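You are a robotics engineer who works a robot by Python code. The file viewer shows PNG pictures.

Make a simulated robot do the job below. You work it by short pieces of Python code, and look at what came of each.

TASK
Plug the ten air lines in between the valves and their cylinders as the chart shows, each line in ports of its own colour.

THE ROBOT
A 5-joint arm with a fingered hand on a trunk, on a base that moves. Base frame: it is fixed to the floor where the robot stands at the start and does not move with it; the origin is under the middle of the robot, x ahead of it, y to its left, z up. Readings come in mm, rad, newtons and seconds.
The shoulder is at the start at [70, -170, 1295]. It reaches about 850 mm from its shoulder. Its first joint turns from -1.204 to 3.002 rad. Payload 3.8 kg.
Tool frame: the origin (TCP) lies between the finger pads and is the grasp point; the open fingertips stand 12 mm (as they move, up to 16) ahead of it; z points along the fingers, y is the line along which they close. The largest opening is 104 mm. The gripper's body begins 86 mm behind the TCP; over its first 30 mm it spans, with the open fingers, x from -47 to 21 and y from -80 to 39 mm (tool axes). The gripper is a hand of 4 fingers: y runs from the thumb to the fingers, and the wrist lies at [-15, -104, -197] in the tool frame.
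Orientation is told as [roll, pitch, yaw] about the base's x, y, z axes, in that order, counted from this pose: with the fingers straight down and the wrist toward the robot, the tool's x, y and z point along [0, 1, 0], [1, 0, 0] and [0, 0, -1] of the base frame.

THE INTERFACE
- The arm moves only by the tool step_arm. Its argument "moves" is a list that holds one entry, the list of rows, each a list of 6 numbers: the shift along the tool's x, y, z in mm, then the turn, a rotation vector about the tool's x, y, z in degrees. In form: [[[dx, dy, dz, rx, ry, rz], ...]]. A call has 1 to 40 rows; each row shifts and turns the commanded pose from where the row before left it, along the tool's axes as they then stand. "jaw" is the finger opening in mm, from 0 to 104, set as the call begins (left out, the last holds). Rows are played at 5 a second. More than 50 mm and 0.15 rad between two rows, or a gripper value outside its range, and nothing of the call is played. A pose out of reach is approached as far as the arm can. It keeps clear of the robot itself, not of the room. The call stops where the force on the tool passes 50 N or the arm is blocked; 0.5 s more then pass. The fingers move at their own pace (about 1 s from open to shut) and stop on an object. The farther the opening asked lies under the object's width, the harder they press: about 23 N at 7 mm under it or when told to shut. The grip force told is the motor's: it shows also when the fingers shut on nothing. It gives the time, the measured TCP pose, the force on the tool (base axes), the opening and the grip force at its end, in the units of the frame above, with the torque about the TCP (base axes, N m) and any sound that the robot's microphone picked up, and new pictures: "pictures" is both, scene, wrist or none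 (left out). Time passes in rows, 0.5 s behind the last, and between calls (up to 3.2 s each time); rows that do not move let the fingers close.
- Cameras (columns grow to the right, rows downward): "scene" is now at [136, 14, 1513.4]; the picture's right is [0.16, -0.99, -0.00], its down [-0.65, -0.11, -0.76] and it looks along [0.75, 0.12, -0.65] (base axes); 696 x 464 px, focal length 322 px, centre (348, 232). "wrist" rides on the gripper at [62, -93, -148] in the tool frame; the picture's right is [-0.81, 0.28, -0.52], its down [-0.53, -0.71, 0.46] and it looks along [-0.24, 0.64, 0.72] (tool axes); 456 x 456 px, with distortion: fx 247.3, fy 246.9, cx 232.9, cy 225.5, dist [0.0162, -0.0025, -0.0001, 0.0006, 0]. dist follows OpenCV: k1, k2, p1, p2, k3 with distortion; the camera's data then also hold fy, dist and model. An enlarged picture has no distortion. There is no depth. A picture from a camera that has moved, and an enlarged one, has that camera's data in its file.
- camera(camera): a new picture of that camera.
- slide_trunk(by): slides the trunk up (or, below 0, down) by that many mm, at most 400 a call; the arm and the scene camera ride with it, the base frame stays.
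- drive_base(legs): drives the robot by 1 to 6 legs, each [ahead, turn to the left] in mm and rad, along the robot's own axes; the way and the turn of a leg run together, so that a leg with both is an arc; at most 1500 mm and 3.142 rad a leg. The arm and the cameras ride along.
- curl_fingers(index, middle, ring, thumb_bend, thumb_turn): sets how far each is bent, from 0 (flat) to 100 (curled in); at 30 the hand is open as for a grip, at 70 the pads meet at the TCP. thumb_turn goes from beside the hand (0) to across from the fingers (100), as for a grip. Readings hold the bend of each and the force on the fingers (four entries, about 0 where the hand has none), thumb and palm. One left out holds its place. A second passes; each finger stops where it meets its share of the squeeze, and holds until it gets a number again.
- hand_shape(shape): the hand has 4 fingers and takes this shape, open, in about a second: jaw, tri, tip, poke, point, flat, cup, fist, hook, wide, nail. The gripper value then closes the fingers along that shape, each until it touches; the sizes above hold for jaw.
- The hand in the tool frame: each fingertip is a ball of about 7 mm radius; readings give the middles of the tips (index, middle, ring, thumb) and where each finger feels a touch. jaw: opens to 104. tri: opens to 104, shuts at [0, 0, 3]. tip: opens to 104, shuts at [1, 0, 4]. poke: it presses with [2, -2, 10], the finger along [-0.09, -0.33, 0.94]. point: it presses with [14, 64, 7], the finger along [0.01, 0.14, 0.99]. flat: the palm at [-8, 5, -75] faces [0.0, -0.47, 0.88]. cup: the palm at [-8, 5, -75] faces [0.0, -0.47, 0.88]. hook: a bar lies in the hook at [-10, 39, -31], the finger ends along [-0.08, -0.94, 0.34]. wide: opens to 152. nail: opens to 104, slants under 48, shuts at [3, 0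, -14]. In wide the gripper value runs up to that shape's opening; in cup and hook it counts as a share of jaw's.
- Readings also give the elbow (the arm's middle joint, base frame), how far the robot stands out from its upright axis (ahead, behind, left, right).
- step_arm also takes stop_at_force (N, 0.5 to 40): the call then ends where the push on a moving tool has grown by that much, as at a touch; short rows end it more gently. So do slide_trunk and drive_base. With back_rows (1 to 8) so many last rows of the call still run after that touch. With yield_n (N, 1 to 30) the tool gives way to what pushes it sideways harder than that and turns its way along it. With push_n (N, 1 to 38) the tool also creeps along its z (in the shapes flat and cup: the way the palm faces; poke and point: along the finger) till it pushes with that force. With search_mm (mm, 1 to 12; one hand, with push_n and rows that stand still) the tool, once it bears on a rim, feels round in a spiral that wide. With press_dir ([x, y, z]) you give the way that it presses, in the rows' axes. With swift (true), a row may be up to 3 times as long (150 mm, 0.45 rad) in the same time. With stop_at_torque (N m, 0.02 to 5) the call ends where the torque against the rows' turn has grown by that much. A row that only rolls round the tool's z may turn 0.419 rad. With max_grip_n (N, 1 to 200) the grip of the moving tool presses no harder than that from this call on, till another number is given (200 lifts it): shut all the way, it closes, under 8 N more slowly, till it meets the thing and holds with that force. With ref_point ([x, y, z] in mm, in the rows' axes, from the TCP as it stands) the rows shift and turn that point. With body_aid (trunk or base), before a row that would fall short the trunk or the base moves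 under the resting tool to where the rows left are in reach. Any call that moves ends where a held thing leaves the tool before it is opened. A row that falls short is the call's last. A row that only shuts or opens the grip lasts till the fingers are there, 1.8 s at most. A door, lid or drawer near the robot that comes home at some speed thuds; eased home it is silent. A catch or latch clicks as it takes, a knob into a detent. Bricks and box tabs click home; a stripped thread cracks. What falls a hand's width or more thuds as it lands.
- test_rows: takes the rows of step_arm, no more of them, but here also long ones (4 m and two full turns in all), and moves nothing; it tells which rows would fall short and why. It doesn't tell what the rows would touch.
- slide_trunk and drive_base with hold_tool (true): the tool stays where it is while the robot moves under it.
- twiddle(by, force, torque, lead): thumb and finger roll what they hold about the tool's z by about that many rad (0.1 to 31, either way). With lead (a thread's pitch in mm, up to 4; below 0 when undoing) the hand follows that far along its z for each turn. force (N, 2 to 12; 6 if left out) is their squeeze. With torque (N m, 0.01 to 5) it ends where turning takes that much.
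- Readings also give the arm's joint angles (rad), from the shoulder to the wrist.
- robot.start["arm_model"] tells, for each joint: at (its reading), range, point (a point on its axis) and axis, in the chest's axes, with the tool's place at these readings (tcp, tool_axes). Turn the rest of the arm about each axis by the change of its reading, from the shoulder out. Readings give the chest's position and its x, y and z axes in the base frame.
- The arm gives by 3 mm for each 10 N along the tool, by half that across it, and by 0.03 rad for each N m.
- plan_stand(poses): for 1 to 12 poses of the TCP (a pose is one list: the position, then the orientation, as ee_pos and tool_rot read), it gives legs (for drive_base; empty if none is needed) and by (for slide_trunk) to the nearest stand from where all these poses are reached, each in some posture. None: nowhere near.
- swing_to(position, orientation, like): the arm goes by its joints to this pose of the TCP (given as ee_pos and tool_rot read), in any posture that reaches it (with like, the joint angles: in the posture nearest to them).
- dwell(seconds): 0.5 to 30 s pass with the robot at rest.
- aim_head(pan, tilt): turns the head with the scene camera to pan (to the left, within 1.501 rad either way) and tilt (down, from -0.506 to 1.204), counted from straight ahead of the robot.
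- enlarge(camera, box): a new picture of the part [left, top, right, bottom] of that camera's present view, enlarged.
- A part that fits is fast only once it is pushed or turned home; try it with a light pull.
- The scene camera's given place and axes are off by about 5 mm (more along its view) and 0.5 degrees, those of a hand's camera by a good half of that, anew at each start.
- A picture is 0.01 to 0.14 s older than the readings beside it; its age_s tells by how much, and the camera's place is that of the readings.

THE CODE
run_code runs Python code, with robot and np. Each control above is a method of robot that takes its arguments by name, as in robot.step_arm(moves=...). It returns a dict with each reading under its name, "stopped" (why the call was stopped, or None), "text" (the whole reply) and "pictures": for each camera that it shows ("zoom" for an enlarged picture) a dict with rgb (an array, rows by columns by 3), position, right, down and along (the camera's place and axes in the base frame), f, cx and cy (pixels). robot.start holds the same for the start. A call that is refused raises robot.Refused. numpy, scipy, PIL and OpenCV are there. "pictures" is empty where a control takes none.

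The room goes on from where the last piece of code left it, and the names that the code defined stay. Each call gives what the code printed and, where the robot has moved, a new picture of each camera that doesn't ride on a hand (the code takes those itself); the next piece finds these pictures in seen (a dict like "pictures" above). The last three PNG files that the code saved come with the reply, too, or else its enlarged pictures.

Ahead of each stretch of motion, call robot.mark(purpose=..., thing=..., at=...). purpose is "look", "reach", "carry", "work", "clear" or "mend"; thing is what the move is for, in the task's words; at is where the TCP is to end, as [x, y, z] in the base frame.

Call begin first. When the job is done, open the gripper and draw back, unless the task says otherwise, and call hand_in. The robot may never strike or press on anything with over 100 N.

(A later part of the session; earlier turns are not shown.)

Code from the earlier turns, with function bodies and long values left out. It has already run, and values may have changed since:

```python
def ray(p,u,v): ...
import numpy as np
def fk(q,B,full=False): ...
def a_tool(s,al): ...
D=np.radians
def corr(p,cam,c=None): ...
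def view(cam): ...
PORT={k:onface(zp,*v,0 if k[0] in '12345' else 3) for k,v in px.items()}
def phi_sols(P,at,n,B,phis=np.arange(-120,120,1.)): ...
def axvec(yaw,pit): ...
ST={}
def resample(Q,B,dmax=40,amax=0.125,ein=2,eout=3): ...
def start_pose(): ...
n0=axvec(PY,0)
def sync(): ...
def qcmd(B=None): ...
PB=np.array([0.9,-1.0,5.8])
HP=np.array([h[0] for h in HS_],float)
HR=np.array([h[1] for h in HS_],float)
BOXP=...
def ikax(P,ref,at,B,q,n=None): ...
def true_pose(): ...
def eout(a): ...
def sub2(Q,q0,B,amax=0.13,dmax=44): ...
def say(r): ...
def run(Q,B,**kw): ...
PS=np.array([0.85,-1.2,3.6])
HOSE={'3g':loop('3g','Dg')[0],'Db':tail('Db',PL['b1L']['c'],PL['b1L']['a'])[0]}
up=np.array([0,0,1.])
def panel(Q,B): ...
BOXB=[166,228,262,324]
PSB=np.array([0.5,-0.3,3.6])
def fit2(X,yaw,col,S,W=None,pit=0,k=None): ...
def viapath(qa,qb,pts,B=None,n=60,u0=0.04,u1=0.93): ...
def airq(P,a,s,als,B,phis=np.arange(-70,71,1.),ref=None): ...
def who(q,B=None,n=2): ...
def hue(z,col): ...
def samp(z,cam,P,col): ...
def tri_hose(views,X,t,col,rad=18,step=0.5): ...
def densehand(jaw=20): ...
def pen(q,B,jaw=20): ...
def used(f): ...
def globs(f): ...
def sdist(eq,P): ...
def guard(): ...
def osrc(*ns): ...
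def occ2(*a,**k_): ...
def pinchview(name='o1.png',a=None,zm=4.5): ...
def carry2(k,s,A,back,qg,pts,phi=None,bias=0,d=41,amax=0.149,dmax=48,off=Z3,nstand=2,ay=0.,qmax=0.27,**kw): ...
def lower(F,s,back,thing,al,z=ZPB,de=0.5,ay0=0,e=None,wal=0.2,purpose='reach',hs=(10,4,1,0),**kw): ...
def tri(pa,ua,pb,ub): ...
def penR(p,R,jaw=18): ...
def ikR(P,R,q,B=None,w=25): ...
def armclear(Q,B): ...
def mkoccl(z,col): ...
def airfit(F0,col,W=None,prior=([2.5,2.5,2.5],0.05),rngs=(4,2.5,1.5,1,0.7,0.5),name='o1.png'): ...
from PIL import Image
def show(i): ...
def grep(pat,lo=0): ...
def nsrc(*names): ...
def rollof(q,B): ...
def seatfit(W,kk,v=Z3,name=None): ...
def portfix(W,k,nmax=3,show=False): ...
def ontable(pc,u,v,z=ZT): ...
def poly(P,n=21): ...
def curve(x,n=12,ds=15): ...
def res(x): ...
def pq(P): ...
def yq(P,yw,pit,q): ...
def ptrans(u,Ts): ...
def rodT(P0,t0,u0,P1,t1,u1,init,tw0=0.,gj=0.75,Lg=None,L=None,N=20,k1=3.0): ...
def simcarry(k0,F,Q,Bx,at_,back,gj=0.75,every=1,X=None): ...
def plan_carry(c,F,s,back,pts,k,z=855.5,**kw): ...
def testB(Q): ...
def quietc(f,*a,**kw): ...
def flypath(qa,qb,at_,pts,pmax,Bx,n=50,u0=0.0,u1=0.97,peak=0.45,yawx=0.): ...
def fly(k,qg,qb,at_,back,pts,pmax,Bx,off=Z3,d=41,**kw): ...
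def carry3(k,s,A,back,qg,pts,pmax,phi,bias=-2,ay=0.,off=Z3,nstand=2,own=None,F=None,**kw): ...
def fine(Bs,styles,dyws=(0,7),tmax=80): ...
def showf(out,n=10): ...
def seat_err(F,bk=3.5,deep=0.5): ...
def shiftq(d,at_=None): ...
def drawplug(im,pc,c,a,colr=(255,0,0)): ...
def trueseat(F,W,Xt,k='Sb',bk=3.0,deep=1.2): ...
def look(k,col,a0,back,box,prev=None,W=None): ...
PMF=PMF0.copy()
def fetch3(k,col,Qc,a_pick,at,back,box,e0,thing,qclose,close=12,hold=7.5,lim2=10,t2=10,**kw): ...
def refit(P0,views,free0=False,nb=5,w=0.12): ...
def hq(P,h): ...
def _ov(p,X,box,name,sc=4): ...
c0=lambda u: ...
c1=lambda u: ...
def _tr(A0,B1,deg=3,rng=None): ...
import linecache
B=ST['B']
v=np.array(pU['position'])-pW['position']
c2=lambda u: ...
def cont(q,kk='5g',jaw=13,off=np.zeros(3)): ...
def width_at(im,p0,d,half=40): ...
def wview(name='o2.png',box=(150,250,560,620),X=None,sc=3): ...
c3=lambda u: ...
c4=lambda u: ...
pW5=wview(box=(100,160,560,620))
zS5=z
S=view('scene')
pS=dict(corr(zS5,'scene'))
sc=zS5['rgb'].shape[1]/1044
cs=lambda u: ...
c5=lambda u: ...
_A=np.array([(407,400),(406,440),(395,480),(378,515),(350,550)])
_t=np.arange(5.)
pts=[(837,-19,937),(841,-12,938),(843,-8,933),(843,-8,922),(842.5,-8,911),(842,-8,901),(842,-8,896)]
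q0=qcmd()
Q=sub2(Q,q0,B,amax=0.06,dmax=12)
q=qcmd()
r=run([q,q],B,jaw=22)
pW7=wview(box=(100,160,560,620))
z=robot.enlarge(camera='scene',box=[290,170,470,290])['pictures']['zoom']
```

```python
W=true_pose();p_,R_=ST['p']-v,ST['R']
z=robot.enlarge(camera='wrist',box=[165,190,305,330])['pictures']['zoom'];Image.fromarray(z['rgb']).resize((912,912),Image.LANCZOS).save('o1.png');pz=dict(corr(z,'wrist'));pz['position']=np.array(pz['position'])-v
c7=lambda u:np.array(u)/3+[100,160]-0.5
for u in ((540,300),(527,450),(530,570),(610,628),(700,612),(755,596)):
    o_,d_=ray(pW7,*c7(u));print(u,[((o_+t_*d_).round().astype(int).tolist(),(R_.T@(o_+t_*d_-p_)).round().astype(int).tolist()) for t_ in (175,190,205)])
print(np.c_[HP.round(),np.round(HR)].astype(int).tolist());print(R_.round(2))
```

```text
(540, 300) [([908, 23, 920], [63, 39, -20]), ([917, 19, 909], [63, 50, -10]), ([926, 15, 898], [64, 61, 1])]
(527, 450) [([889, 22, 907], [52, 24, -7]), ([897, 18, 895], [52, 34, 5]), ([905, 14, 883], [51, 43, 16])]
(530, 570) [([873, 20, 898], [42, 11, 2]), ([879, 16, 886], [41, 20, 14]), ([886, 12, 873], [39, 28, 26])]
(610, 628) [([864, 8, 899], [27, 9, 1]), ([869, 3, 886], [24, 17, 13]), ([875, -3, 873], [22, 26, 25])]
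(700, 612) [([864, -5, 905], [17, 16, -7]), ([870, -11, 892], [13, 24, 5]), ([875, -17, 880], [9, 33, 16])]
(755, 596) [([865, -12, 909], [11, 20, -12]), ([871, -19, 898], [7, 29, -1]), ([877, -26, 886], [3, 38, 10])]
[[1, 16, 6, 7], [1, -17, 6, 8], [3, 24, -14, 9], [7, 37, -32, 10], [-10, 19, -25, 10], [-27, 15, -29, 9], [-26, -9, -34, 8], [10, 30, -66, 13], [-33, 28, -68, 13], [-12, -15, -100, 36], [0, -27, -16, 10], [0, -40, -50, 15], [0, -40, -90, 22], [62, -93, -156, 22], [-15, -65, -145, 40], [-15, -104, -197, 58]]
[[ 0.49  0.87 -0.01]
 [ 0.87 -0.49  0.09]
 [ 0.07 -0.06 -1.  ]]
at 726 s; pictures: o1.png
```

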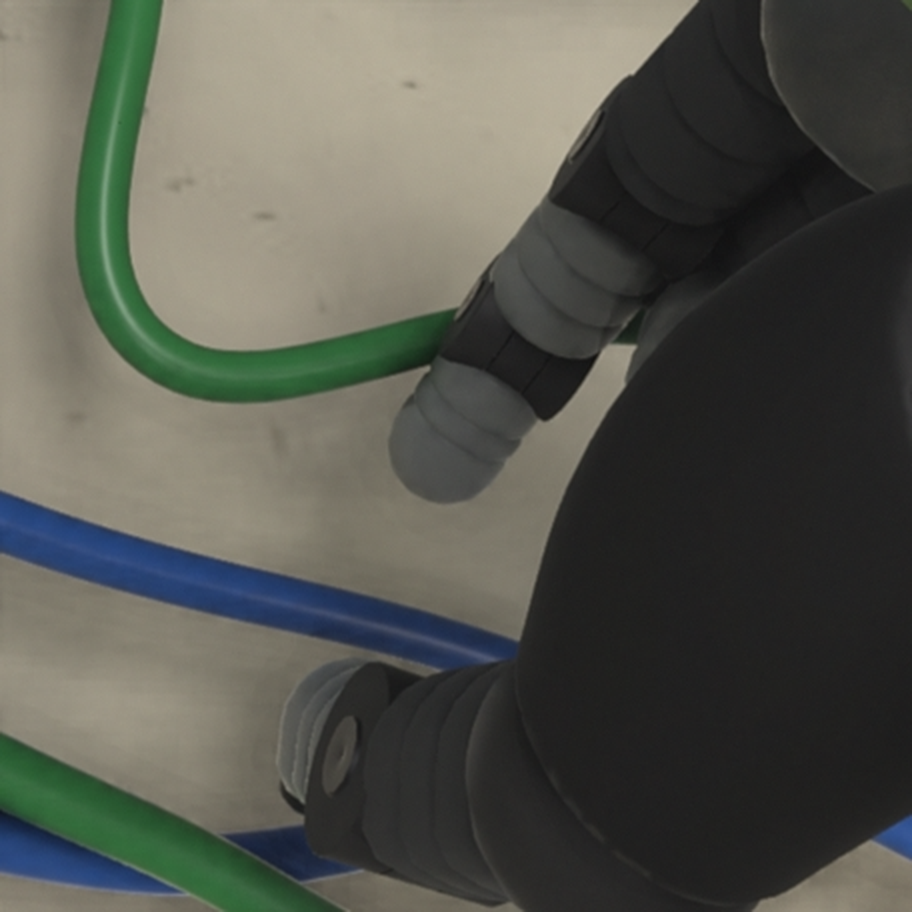

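```python
nsrc('carry3','fetch3','easeq','a_tool','eout');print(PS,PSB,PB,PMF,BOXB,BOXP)
```

```text
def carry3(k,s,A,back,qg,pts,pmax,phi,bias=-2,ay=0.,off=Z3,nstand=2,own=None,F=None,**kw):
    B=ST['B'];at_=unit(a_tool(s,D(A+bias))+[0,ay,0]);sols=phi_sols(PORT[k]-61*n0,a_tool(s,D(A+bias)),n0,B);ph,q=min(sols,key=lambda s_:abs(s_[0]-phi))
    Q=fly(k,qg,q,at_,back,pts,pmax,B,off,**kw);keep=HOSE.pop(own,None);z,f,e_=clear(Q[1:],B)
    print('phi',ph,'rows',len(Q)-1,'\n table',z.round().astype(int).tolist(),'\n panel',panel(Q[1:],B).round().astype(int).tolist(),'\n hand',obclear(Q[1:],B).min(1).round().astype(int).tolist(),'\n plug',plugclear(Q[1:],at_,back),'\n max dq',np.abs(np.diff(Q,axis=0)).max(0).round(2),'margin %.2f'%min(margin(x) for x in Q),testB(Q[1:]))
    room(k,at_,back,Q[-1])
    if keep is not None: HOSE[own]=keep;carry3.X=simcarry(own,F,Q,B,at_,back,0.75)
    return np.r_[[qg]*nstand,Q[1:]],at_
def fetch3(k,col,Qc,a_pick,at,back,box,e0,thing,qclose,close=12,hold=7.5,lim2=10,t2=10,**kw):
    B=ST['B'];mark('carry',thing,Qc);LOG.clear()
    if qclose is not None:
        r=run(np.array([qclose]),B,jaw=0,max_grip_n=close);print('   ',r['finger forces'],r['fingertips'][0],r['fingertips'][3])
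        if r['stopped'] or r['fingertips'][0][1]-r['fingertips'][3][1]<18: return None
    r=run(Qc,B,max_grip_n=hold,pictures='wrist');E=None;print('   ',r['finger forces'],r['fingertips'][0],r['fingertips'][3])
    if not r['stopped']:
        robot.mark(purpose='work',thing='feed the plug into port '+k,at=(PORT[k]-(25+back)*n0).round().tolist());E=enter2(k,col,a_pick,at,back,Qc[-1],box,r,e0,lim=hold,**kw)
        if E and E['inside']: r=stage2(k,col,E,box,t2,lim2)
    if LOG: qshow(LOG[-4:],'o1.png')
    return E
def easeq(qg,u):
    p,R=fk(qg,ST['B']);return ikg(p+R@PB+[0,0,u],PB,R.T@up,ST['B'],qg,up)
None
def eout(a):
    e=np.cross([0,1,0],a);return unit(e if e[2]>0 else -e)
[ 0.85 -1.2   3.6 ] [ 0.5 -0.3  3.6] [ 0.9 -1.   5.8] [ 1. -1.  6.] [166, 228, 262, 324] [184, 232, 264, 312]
at 726 s; pictures: none, as the robot has not moved
```

```python
nsrc('enter2')
```

```text
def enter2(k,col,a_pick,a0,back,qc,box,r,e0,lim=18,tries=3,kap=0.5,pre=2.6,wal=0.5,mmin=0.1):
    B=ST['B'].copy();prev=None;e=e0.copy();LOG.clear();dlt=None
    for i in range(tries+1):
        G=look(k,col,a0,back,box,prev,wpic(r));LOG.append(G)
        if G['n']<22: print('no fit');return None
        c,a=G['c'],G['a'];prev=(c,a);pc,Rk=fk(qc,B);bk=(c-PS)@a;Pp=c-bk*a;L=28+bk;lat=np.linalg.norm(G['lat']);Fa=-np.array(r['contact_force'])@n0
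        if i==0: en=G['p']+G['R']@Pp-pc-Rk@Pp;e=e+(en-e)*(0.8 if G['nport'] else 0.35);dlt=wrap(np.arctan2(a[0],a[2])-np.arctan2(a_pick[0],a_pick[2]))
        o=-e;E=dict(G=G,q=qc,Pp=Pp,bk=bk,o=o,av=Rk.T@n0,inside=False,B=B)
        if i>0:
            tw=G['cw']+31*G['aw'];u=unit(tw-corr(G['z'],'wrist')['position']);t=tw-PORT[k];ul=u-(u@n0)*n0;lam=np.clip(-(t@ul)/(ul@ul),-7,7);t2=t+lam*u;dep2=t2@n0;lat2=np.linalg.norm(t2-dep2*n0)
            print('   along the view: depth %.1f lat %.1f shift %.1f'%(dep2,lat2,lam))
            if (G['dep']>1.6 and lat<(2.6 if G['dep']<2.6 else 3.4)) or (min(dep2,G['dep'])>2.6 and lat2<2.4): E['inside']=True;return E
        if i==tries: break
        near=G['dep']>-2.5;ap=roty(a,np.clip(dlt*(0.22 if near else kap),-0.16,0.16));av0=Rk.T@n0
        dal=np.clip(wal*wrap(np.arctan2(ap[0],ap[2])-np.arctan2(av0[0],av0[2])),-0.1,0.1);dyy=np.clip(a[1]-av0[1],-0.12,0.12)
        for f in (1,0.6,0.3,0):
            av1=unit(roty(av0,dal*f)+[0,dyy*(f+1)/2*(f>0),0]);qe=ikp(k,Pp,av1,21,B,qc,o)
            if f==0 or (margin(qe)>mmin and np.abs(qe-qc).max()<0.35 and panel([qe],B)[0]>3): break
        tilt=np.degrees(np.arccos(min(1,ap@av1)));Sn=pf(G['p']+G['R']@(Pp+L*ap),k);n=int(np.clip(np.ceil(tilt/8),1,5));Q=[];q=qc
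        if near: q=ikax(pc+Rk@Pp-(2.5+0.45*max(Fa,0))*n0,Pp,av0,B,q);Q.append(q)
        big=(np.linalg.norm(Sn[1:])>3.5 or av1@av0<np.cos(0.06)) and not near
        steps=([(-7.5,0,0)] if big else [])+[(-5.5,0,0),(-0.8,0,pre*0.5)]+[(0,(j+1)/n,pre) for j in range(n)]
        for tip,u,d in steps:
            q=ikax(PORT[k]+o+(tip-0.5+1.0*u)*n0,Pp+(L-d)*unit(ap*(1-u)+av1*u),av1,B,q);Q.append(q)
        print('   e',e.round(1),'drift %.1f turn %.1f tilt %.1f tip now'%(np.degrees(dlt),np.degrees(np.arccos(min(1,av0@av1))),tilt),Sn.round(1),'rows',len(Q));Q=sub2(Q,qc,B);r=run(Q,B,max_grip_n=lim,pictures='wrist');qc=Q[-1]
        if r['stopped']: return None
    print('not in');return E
at 726 s; pictures: none, as the robot has not moved
```

```python
nsrc('referr','falign','fpress','fpull','inport')
ks=sorted([int(x[4:]) for x in linecache.cache if x.startswith('code') and x[4:].isdigit()]);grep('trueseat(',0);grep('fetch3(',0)
```

```text
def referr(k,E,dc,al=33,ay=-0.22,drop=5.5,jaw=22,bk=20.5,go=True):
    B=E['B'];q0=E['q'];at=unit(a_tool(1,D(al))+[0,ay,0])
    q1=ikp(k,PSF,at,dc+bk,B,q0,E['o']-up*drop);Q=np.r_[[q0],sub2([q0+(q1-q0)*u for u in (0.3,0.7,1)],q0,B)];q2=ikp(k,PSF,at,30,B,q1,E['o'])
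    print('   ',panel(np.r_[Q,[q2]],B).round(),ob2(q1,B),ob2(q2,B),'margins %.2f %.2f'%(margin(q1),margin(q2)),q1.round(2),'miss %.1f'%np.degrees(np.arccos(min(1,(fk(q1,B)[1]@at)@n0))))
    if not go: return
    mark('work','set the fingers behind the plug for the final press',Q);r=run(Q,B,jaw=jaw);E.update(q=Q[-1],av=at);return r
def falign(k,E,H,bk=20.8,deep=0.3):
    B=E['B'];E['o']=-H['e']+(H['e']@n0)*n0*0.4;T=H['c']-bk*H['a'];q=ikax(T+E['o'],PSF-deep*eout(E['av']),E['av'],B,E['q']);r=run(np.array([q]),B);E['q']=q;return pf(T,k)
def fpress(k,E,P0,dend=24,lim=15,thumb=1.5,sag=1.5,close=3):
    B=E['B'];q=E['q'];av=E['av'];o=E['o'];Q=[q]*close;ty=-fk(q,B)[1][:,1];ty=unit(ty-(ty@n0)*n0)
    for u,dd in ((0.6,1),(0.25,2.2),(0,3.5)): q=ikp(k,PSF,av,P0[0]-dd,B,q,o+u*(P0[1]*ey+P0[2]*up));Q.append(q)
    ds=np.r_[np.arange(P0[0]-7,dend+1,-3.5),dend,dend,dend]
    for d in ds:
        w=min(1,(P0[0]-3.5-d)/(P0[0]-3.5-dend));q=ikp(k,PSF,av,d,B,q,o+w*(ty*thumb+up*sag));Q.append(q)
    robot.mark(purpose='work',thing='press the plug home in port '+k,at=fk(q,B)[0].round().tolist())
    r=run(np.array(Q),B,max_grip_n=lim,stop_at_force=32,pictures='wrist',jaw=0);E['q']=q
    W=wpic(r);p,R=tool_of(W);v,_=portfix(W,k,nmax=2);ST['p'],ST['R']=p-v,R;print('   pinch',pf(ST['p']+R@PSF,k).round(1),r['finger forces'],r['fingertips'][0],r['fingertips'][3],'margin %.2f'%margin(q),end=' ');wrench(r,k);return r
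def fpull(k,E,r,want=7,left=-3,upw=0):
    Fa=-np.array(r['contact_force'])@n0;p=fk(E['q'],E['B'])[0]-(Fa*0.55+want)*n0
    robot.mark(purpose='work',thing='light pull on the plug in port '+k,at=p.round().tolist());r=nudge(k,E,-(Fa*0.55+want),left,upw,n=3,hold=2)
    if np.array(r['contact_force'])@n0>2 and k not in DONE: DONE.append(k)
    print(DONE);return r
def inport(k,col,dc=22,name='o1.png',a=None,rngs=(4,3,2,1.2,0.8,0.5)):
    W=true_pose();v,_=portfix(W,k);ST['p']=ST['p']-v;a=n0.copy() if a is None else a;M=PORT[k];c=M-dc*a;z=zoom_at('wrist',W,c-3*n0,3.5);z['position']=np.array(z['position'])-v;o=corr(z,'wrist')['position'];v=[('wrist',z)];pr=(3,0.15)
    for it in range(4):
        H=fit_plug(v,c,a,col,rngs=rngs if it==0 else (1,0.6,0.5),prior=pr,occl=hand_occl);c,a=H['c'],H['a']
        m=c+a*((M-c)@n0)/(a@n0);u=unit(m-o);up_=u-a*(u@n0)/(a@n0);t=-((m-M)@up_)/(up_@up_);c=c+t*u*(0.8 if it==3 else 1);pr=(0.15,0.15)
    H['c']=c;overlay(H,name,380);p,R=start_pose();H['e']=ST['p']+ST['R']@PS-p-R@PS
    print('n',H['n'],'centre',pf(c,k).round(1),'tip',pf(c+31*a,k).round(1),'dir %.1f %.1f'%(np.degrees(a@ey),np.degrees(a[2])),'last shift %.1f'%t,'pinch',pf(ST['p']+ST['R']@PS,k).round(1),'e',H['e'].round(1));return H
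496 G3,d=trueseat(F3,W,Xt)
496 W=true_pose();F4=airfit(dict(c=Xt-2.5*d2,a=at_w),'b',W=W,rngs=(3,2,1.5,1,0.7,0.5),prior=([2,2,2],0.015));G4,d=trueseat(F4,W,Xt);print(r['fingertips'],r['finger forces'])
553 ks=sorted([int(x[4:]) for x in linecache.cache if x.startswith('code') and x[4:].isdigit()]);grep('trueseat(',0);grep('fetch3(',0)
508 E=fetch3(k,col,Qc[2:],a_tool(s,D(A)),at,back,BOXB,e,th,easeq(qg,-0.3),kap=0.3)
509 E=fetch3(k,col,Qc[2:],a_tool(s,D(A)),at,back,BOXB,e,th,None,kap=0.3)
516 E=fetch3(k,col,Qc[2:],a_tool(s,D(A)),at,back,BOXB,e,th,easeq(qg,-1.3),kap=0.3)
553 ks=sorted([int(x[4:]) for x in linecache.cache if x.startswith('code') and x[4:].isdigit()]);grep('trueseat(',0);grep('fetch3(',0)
at 726 s; pictures: none, as the robot has not moved
```

```python
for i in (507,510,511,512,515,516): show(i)
nsrc('fly')
```

```text
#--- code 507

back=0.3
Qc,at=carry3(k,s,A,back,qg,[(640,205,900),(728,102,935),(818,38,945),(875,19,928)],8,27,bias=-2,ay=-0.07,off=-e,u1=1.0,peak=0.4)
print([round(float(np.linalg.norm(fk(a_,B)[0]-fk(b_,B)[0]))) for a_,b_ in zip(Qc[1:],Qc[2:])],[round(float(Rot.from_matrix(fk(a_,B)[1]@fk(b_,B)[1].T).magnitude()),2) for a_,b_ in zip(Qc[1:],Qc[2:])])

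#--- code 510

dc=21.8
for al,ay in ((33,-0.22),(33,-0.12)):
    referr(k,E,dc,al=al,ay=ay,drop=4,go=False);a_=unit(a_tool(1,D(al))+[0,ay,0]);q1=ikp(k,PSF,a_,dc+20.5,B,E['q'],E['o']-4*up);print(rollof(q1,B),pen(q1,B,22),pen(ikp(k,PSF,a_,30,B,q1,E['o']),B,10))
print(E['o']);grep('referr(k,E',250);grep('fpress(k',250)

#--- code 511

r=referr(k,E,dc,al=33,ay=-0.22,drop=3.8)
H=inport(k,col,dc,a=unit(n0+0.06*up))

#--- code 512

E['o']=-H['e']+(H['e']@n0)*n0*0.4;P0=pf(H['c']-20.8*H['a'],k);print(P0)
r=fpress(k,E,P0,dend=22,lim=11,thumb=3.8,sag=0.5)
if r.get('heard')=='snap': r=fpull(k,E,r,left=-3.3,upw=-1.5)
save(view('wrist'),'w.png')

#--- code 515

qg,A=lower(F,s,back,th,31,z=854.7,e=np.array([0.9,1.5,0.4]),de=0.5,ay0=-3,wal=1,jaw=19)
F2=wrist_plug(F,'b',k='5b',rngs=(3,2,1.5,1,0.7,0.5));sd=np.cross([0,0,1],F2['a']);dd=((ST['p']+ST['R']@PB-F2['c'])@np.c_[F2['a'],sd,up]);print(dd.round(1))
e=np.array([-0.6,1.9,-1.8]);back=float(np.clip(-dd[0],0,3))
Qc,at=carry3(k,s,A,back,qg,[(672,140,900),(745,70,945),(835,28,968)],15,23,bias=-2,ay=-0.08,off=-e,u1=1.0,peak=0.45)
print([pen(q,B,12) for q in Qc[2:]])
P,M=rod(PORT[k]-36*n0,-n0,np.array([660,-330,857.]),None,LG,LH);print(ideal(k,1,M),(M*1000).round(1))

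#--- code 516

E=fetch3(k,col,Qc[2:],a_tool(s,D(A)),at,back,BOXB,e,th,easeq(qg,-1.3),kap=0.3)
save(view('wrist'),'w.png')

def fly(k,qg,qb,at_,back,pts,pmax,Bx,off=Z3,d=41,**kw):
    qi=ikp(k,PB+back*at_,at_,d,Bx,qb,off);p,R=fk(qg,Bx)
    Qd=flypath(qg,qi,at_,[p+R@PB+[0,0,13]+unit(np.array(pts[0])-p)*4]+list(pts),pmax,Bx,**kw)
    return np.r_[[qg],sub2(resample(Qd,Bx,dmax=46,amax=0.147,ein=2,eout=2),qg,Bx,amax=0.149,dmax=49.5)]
at 726 s; pictures: none, as the robot has not moved
```

```python
nsrc('fit2');B=ST['B'];W=true_pose();S=view('scene')
F=fit2(np.array([861,50,901.]),D(70),'b',S,W,pit=5,k='5b')
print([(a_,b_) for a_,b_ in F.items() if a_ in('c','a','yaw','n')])
```

```text
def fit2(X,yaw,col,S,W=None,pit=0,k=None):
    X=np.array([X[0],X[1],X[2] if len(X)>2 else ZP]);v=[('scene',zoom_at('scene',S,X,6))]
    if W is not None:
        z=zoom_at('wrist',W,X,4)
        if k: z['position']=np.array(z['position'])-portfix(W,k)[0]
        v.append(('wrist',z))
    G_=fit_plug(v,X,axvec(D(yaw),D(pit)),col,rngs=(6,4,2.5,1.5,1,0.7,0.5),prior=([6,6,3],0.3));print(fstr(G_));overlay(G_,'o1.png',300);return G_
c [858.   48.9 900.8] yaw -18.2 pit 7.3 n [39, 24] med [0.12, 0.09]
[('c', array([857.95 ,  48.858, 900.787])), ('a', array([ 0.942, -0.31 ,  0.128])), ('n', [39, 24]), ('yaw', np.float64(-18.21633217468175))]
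at 726 s; pictures: o1.png
```

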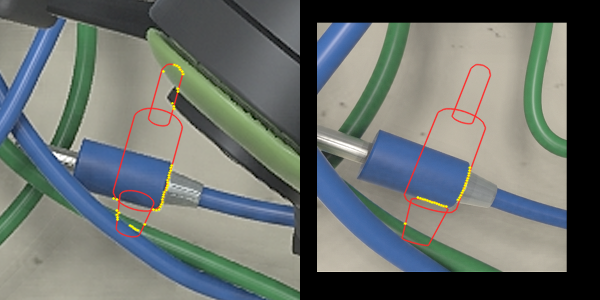

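```python
F=fit2(np.array([859,51,901.]),70,'b',S,W,pit=5,k='5b');Fw=airfit(F,'b',W=W,name='o2.png');print(portfix(W,'5b'))
HOSE5g_old=HOSE['5g'].copy()
for yw in (60,66,72):
  for al in (22,28,33,40):
    for al_,ph,q in airq(F['c']-3*F['a'],axvec(D(yw),np.arcsin(F['a'][2])),1,(al,),B,phis=np.arange(-60,61,2.),ref=PSB): print(yw,al,ph,q.round(2),pen(q,B,20),panel([q],B).round())
for al in (22,28,33,40): print(al,[(round(ph),q.round(2)) for ph,q in phi_sols(PORT['5b']-41*n0,a_tool(1,D(al)),n0,B)])
```

```text
c [857.5  56.5 895.2] yaw 73.3 pit 9.7 n [128, 145] med [0.12, 0.05]
c [856.8  55.7 894.1] yaw 71.9 pit 6.5 n [131] med [0.07] moved [-0.7 -0.8 -1.1] tip z 897.6 e [-1.1  1.4 -1. ] | alpha -1.8 out 6.5 along 65.9 y -18.3 ay -11.4
(array([-0.458, -0.468, -0.578]), 3)
60 22 4.0 [ 0.05  0.5   1.14 -0.58  1.59] {'3g': -7, '4g': 11, '3b': -5, '5g': -4} [64.]
60 28 4.0 [ 0.03  0.5   1.12 -0.44  1.67] {'3g': -7, '4g': 11, '3b': -5, '5g': -8} [66.]
60 33 6.0 [ 0.01  0.51  1.08 -0.33  1.73] {'3g': -7, '4g': 11, '3b': -4, '5g': -8} [67.]
60 40 6.0 [ 0.01  0.5   1.01 -0.16  1.82] {'3g': -7, '4g': 11, '3b': -5, '5g': -6} [68.]
66 22 0.0 [ 0.04  0.5   1.13 -0.48  1.51] {'3g': -8, '4g': 10, '3b': -5, '5g': -3} [63.]
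66 28 0.0 [ 0.02  0.51  1.09 -0.34  1.58] {'3g': -8, '4g': 10, '3b': -5, '5g': -9} [64.]
66 33 0.0 [ 0.01  0.51  1.04 -0.22  1.64] {'3g': -8, '4g': 10, '3b': -5, '5g': -11} [65.]
66 40 2.0 [ 0.01  0.51  0.95 -0.04  1.71] {'3g': -8, '4g': 10, '3b': -4, '5g': -5} [67.]
72 22 -4.0 [ 0.02  0.51  1.11 -0.38  1.43] {'3g': -8, '4g': 8, '3b': -5, '5g': -3} [62.]
72 28 -4.0 [ 0.01  0.51  1.05 -0.23  1.49] {'3g': -7, '4g': 8, '3b': -4, '5g': -7} [64.]
72 33 -4.0 [ 0.01  0.51  0.99 -0.09  1.54] {'3g': -7, '4g': 8, '3b': -5, '5g': -10} [65.]
72 40 -4.0 [0.03 0.5  0.87 0.11 1.6 ] {'3g': -8, '4g': 8, '3b': -5, '5g': -7} [66.]
22 [(19, array([ 0.46,  0.52,  0.9 , -1.28,  2.21]))]
28 [(21, array([ 0.38,  0.52,  0.99, -1.23,  2.33]))]
33 [(24, array([ 0.32,  0.53,  1.06, -1.17,  2.43]))]
40 [(29, array([ 0.25,  0.53,  1.12, -1.07,  2.58]))]
at 726 s; pictures: o1.png, o2.png
```

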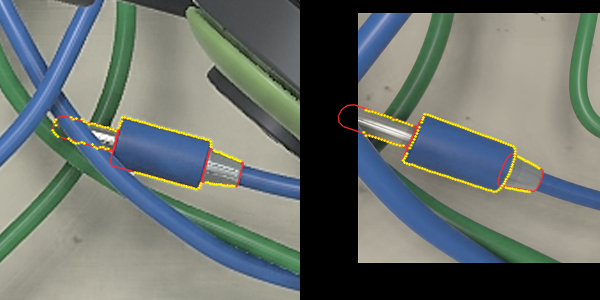

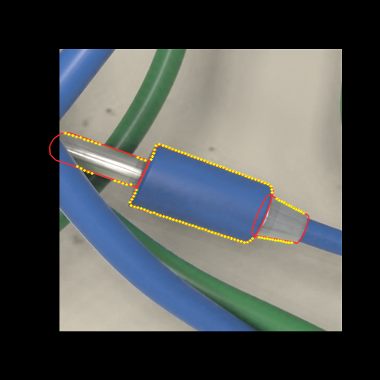

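```python
Fa_=F;W1=W;v1=portfix(W,'5b')[0];Fw1=Fw
pit=D(8);ag=axvec(D(69),pit);ath=a_tool(1,D(30));Pg=F['c']-3*axvec(D(72.5),pit)
al_,ph,qgr=min(airq(Pg,ag,1,(30,),B,phis=np.arange(-40,41,1.),ref=PSB),key=lambda x:abs(x[1]));p,R=fk(qgr,B);e=np.array([0.0,1.5,-0.5]);dn=R@eout(ath);print(ph,dn.round(2),qgr.round(2))
rt=np.cross(ag,up);qhv=ikax(Pg-15*dn-14*ag+2*rt-e,PSB,ath,B,qgr,ag);q0=qcmd()
Q=sub2(resample(viapath(q0,qhv,[(838,-9,912),(841,5,926),(847,26,921)],u0=0.15,u1=0.95),B,amax=0.14,dmax=20,ein=2,eout=2),q0,B,amax=0.148,dmax=49)
print(len(Q),panel(Q,B).round(),[pen(q,B,20) for q in Q[-3:]],testB(Q))
robot.mark(purpose='mend',thing='fallen blue plug of line V5–C: reach for its body',at=fk(qhv,B)[0].round().tolist());r=run(Q,B,jaw=19)
if r['stopped'] and 'left the tool' in r['stopped']: sync();r=run(sub2(Q,qcmd(),B,amax=0.148,dmax=49),B,jaw=19)
W=true_pose();v,n=portfix(W,'5b',show=True);pW8=wview(box=(100,160,600,660),sc=2)
F3=airfit(dict(c=Fa_['c']+v,a=Fa_['a']),'b',W=W,rngs=(6,4,2.5,1.5,1,0.7,0.5),prior=([4,4,4],0.1))
```

```text
-2.0 [ 0.09  0.11 -0.99] [ 0.01  0.51  1.07 -0.28  1.54]
8 [75. 79. 80. 78. 76. 73. 71. 70.] [{}, {'3g': 8, '3b': 10, '5g': 5}, {'3g': 4, '3b': 7, '5g': 0}] every row is in reach
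  t 728.4 F [-1.1  0.1  1.7] w 18.4 g 0.1 stop None heard None
   portfix [ 0.1  0.7 -0.2] [('5b', [-0.0, 0.8, -0.2]), ('Cb', [0.2, 0.7, -0.3])]
c [855.3  60.5 894.1] yaw 71.3 pit 11.4 n [92] med [0.07] moved [-2.3  3.3 -1. ] tip z 900.2 e [0.1 2.8 0.6] | alpha 26.5 out 16.6 along 16.1 y -4.8 ay -2.1
at 728 s; pictures: scene, o2.png, o1.png
```

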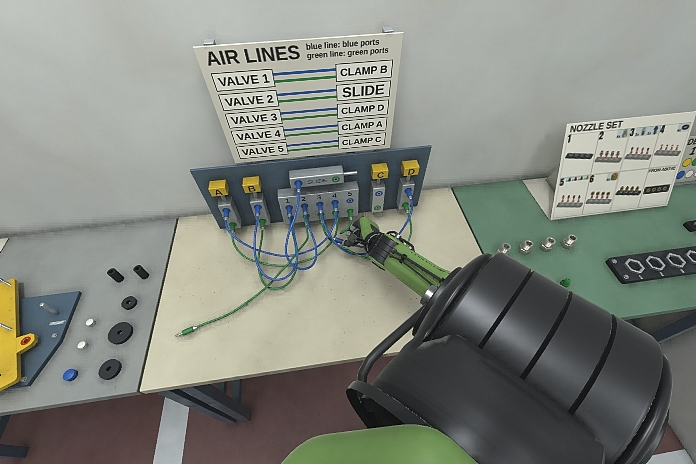

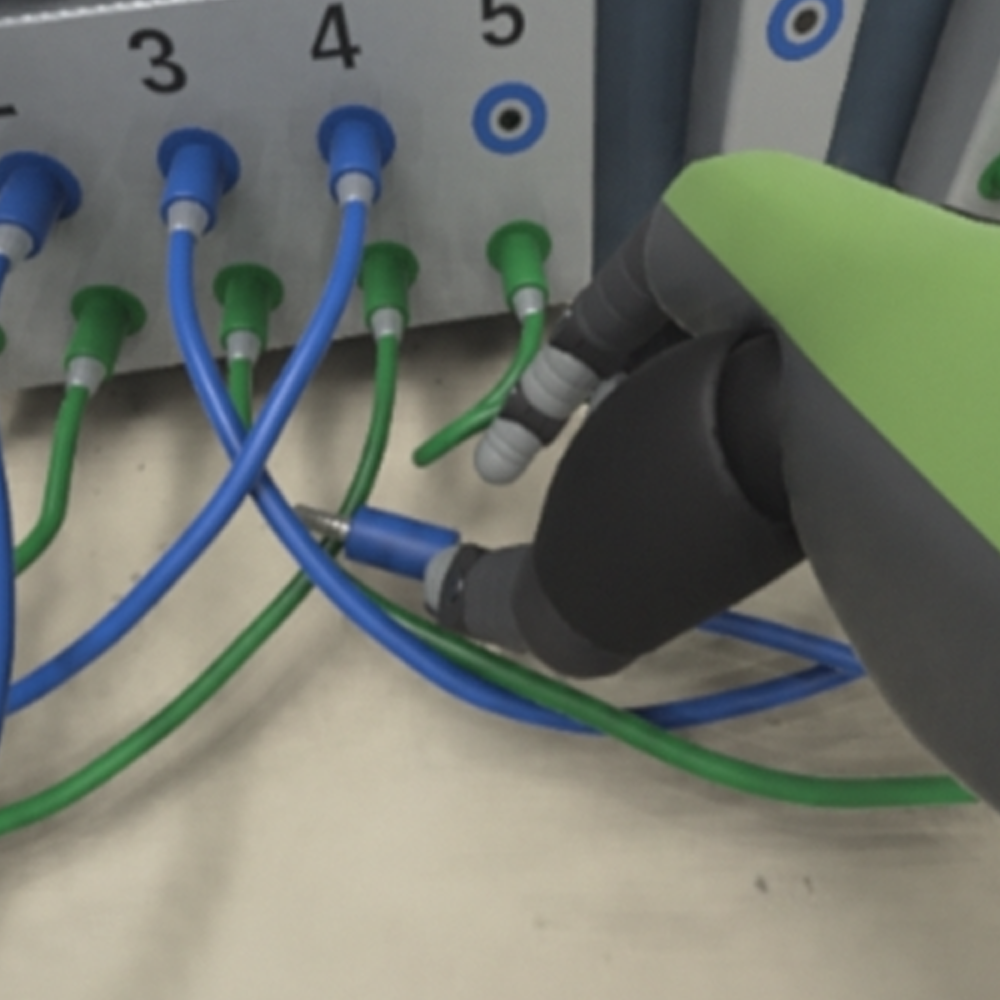

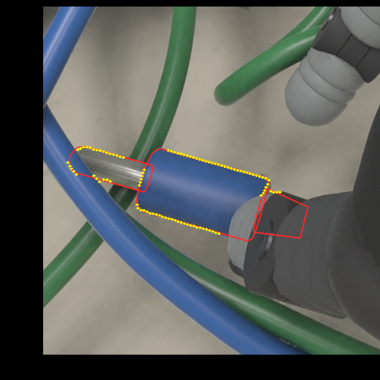

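```python
r=ST['r'];print(r['text'][:1100])
z=robot.enlarge(camera='scene',box=[325,200,445,280])['pictures']['zoom'];Image.fromarray(z['rgb']).resize((1044,696),Image.LANCZOS).save('o1.png')
z=robot.enlarge(camera='wrist',box=[195,175,315,295])['pictures']['zoom'];Image.fromarray(z['rgb']).resize((912,912),Image.LANCZOS).save('o2.png')
z=robot.enlarge(camera='scene',box=[340,190,610,370])['pictures']['zoom'];Image.fromarray(z['rgb']).resize((1044,696),Image.LANCZOS).save('o3.png')
```

```text
clock: 728.4
ee_pos: [851.4, 35.0, 912.2]
tool_rot: [0.663, -0.049, -0.375]
contact_force: [-1.1, 0.1, 1.7]
torque: [-0.01, -0.04, -0.06]
gripper_width: 18.4
grasp_force: 0.1
shape: tip
bend: [62.0, 93.0, 95.0, 63.0, 100.0]
finger forces: [0.1, 0.0, 0.0, 0.0, 0.0, 0.1]
fingertips: [[0.2, 16.9, 4.5], [-9.1, -4.3, -47.3], [-25.4, -7.5, -55.2], [0.2, -18.1, 2.9]]
joint angles: [-0.058, 0.559, 0.0, 1.169, 0.0, -0.314, 1.599]
elbow: [475.0, -158.0, 1184.3]
joints allow a turn about the tool's z of: [0.175, -0.175]
trunk travel left (down, up): [-926.0, 14.0]
robot x, y, heading: [176.2, 49.6, 0.732]
stands out: [514.0, 272.0, 309.0, 532.0]
chest position: [173.5, 47.1, 1472.0]
chest axes: [[0.7416, 0.6709, 0.0002], [-0.6709, 0.7416, 0.0], [-0.0002, -0.0001, 1.0]]
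head pan, tilt: [-0.819, 0.92]
at 728 s; pictures: o1.png, o2.png, o3.png
```

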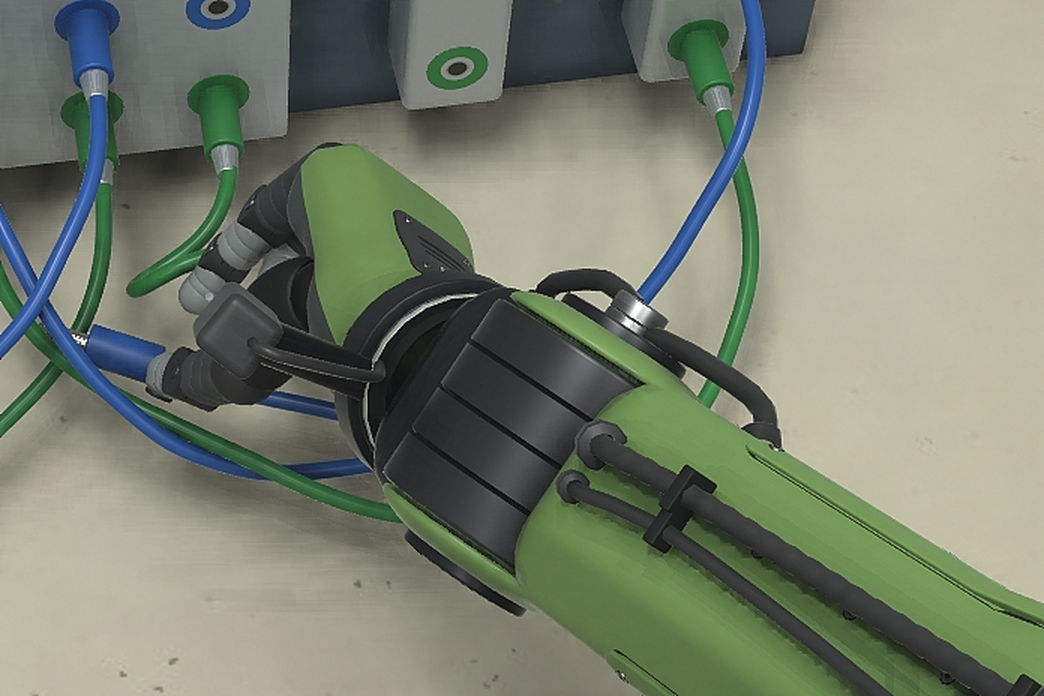

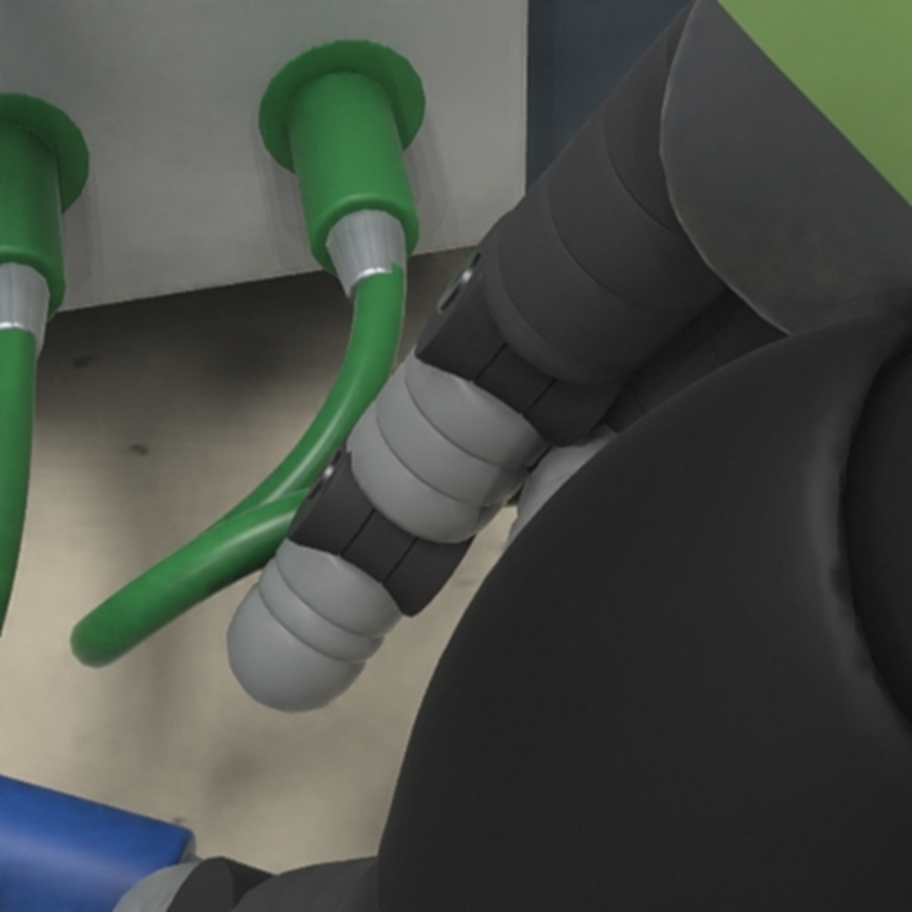

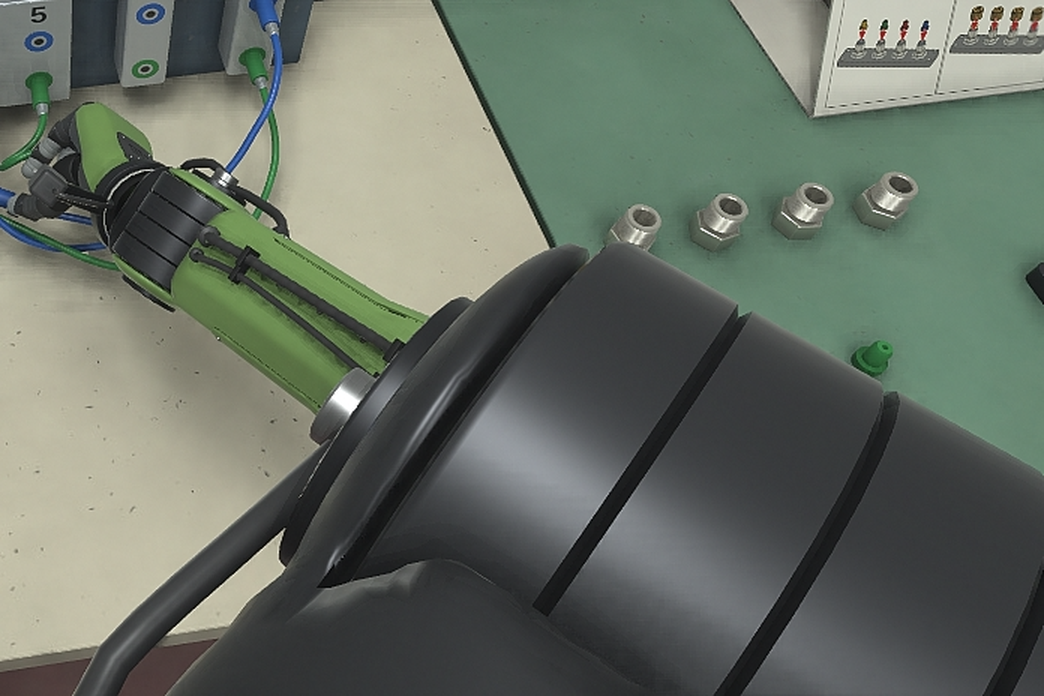

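```python
zs=robot.enlarge(camera='scene',box=[335,215,380,245])['pictures']['zoom'];Image.fromarray(zs['rgb']).resize((1044,696),Image.LANCZOS).save('o1.png')
zs1=robot.enlarge(camera='scene',box=[325,200,445,280])['pictures']['zoom'];zw=robot.enlarge(camera='wrist',box=[195,175,315,295])['pictures']['zoom']
ps=dict(corr(zs1,'scene'));pw=dict(corr(zw,'wrist'));a1=lambda u:np.array(u)*696/1044-0.5;a2=lambda u:np.array(u)*0.5-0.5
W=true_pose();p_,R_=ST['p'],ST['R']
for nm,ua,ub in (('ferr',(226,170),(379,278)),('hairpin',(135,290),(90,640)),('index tip',(196,297),(292,648)),('return',(197,260),(295,520)),('return2',(197,260),(270,530))):
    X_,d_=tri(ps,a1(ua),pw,a2(ub));print(nm,X_.round(1),round(d_,1),(R_.T@(X_-p_)).round())
Hd,Rd=densehand(19);print(np.c_[Hd,Rd].round().astype(int).tolist()[:60])
```

```text
ferr [925.8  17.9 904.7] 0.3 [ 1. 76. 14.]
hairpin [874.   54.1 905.7] 0.8 [15. 14. 20.]
index tip [867.9  33.6 907.8] 0.4 [-0. 16.  5.]
return [880.9  32.  911.9] 0.3 [ 4. 29.  4.]
return2 [874.2  33.5 919.3] 2.4 [ 8. 23. -2.]
[[1, 16, 6, 7], [1, -16, 6, 8], [3, 24, -14, 9], [7, 37, -32, 10], [-10, 19, -25, 10], [-27, 15, -29, 9], [-26, -9, -34, 8], [10, 30, -66, 13], [-33, 28, -68, 13], [-12, -15, -100, 36], [0, -27, -16, 10], [0, -40, -50, 15], [0, -40, -90, 22], [62, -93, -156, 22], [-15, -65, -145, 40], [-15, -104, -197, 58], [1, 17, 2, 7], [2, 19, -2, 8], [2, 20, -6, 8], [3, 22, -10, 9], [4, 26, -18, 9], [5, 29, -21, 9], [5, 31, -25, 10], [6, 34, -28, 10], [8, 35, -39, 11], [8, 34, -46, 11], [9, 33, -52, 12], [9, 31, -59, 12], [1, -19, 1, 9], [1, -21, -3, 9], [0, -23, -7, 10], [0, -25, -12, 10], [0, -29, -23, 11], [0, -32, -30, 12], [0, -34, -36, 13], [0, -37, -43, 14], [0, -40, -58, 16], [0, -40, -66, 18], [0, -40, -74, 19], [0, -40, -82, 21], [-13, 18, -26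, 9], [-17, 17, -27, 9], [-20, 17, -27, 9], [-24, 16, -28, 9], [-27, 10, -30, 9], [-27, 5, -31, 9], [-26, 1, -32, 9], [-26, -4, -33, 9], [-28, 18, -37, 10], [-29, 20, -45, 11], [-31, 23, -52, 11], [-32, 25, -60, 12], [-6, 21, -33, 10], [-2, 23, -41, 11], [2, 26, -50, 12], [6, 28, -58, 12], [1, 30, -66, 13], [-7, 29, -67, 13], [-16, 29, -67, 13], [-24, 28, -68, 13]]
at 728 s; pictures: o1.png
```

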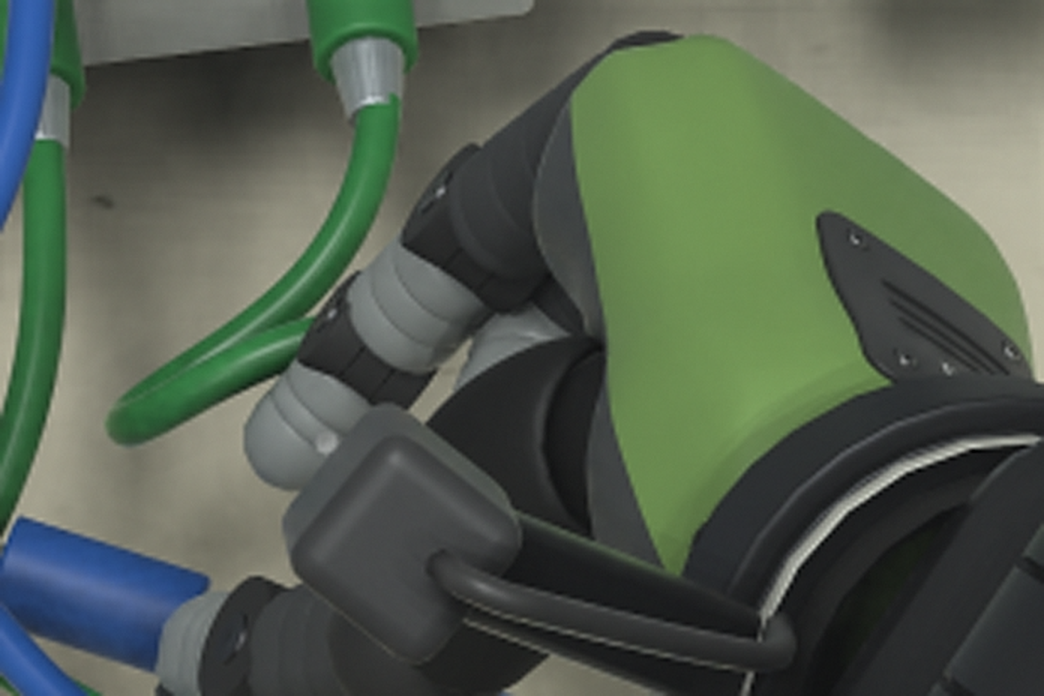

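```python
q0=qcmd();p0,R0=start_pose();P0_=p0+R0@PS
Q=[];q=q0
for d_ in ((-2,-5,8),(-8,-12,18),(-18,-18,26),(-30,-22,30),(-40,-22,32)):
    q=ikax(P0_+d_,PS,ath,B,q,ag);Q.append(q)
Q=sub2(Q,q0,B,amax=0.1,dmax=16);print(len(Q),[pen(q,B,19) for q in Q],testB(Q),Q[-1].round(2))
robot.mark(purpose='mend',thing='green hose of line V5–C, caught on the knuckles',at=fk(Q[-1],B)[0].round().tolist());r=run(Q,B,stop_at_force=6)
print(r['finger forces'],r['fingertips'],r['bend'],r['torque']);pW9=wview(box=(100,160,600,660),sc=2)
z=robot.enlarge(camera='scene',box=[310,190,460,290])['pictures']['zoom'];Image.fromarray(z['rgb']).resize((1044,696),Image.LANCZOS).save('o1.png')
```

```text
5 [{'5g': 9}, {}, {}, {}, {}] every row is in reach [-0.27  0.67  1.46 -0.44  1.77]
  t 731.2 F [ 0.5  0.2 -0.2] w 19.2 g 0.0 stop None heard None
[0.0, 0.0, 0.0, 0.0, 0.0, 0.0] [[0.4, 16.0, 4.4], [-9.1, -4.3, -47.3], [-25.4, -7.5, -55.2], [0.2, -18.1, 2.9]] [62.0, 93.0, 95.0, 63.0, 100.0] [-0.04, 0.01, -0.01]
at 731 s; pictures: scene, o2.png, o1.png
```

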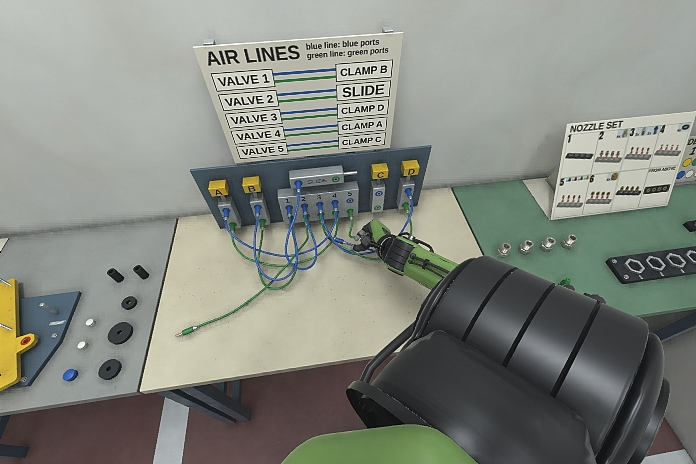

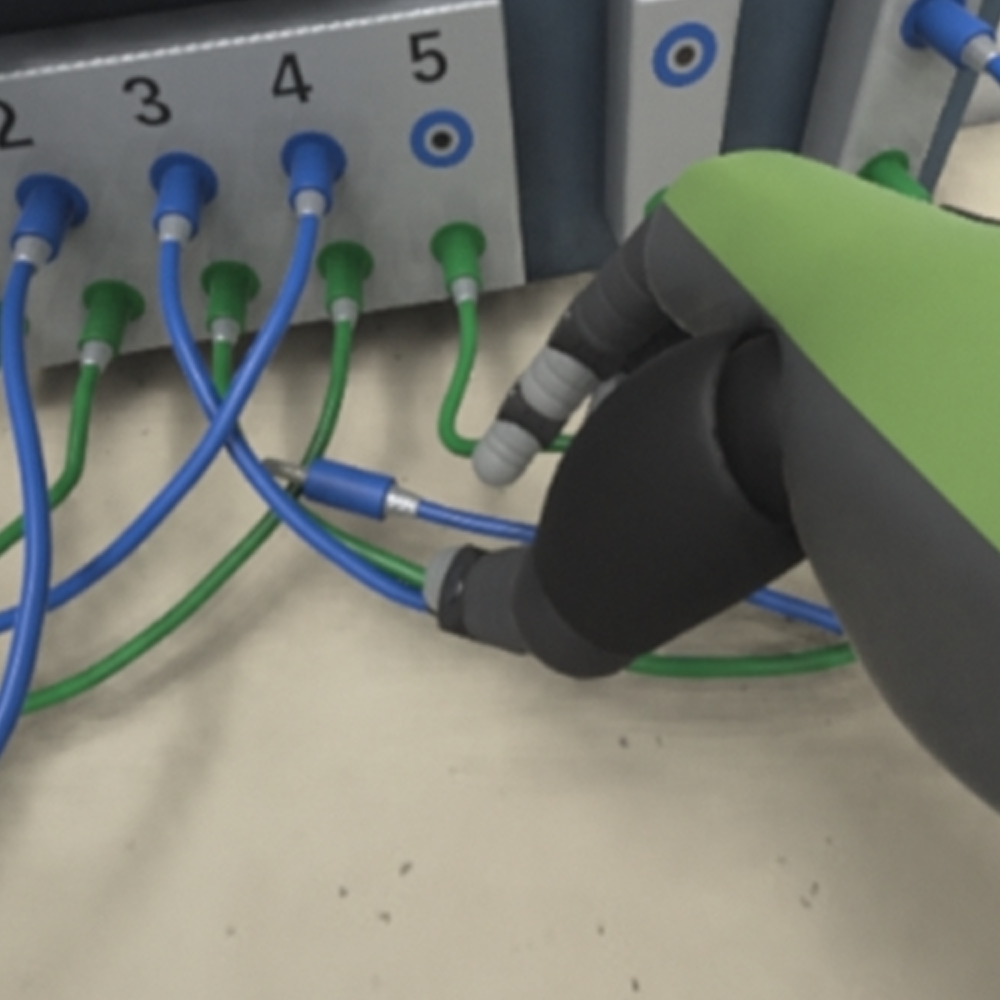

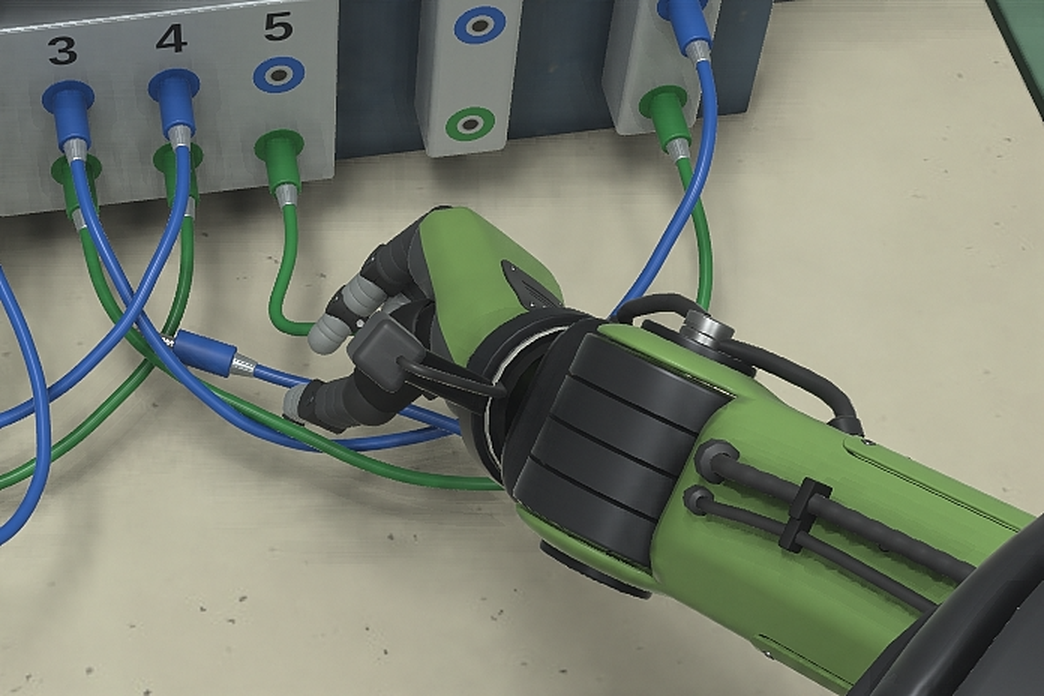

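```python
zs1=robot.enlarge(camera='scene',box=[325,205,400,255])['pictures']['zoom'];zw=robot.enlarge(camera='wrist',box=[200,180,320,300])['pictures']['zoom']
Image.fromarray(zs1['rgb']).resize((1044,696),Image.LANCZOS).save('o1.png');Image.fromarray(zw['rgb']).resize((912,912),Image.LANCZOS).save('o2.png')
ps=dict(corr(zs1,'scene'));pw=dict(corr(zw,'wrist'));W=true_pose();p_,R_=ST['p'],ST['R']
r=robot.camera(camera='wrist');Image.fromarray(r['pictures']['wrist']['rgb']).resize((912,912),Image.LANCZOS).save('o3.png')
```

```text
at 731 s; pictures: o1.png, o2.png, o3.png
```

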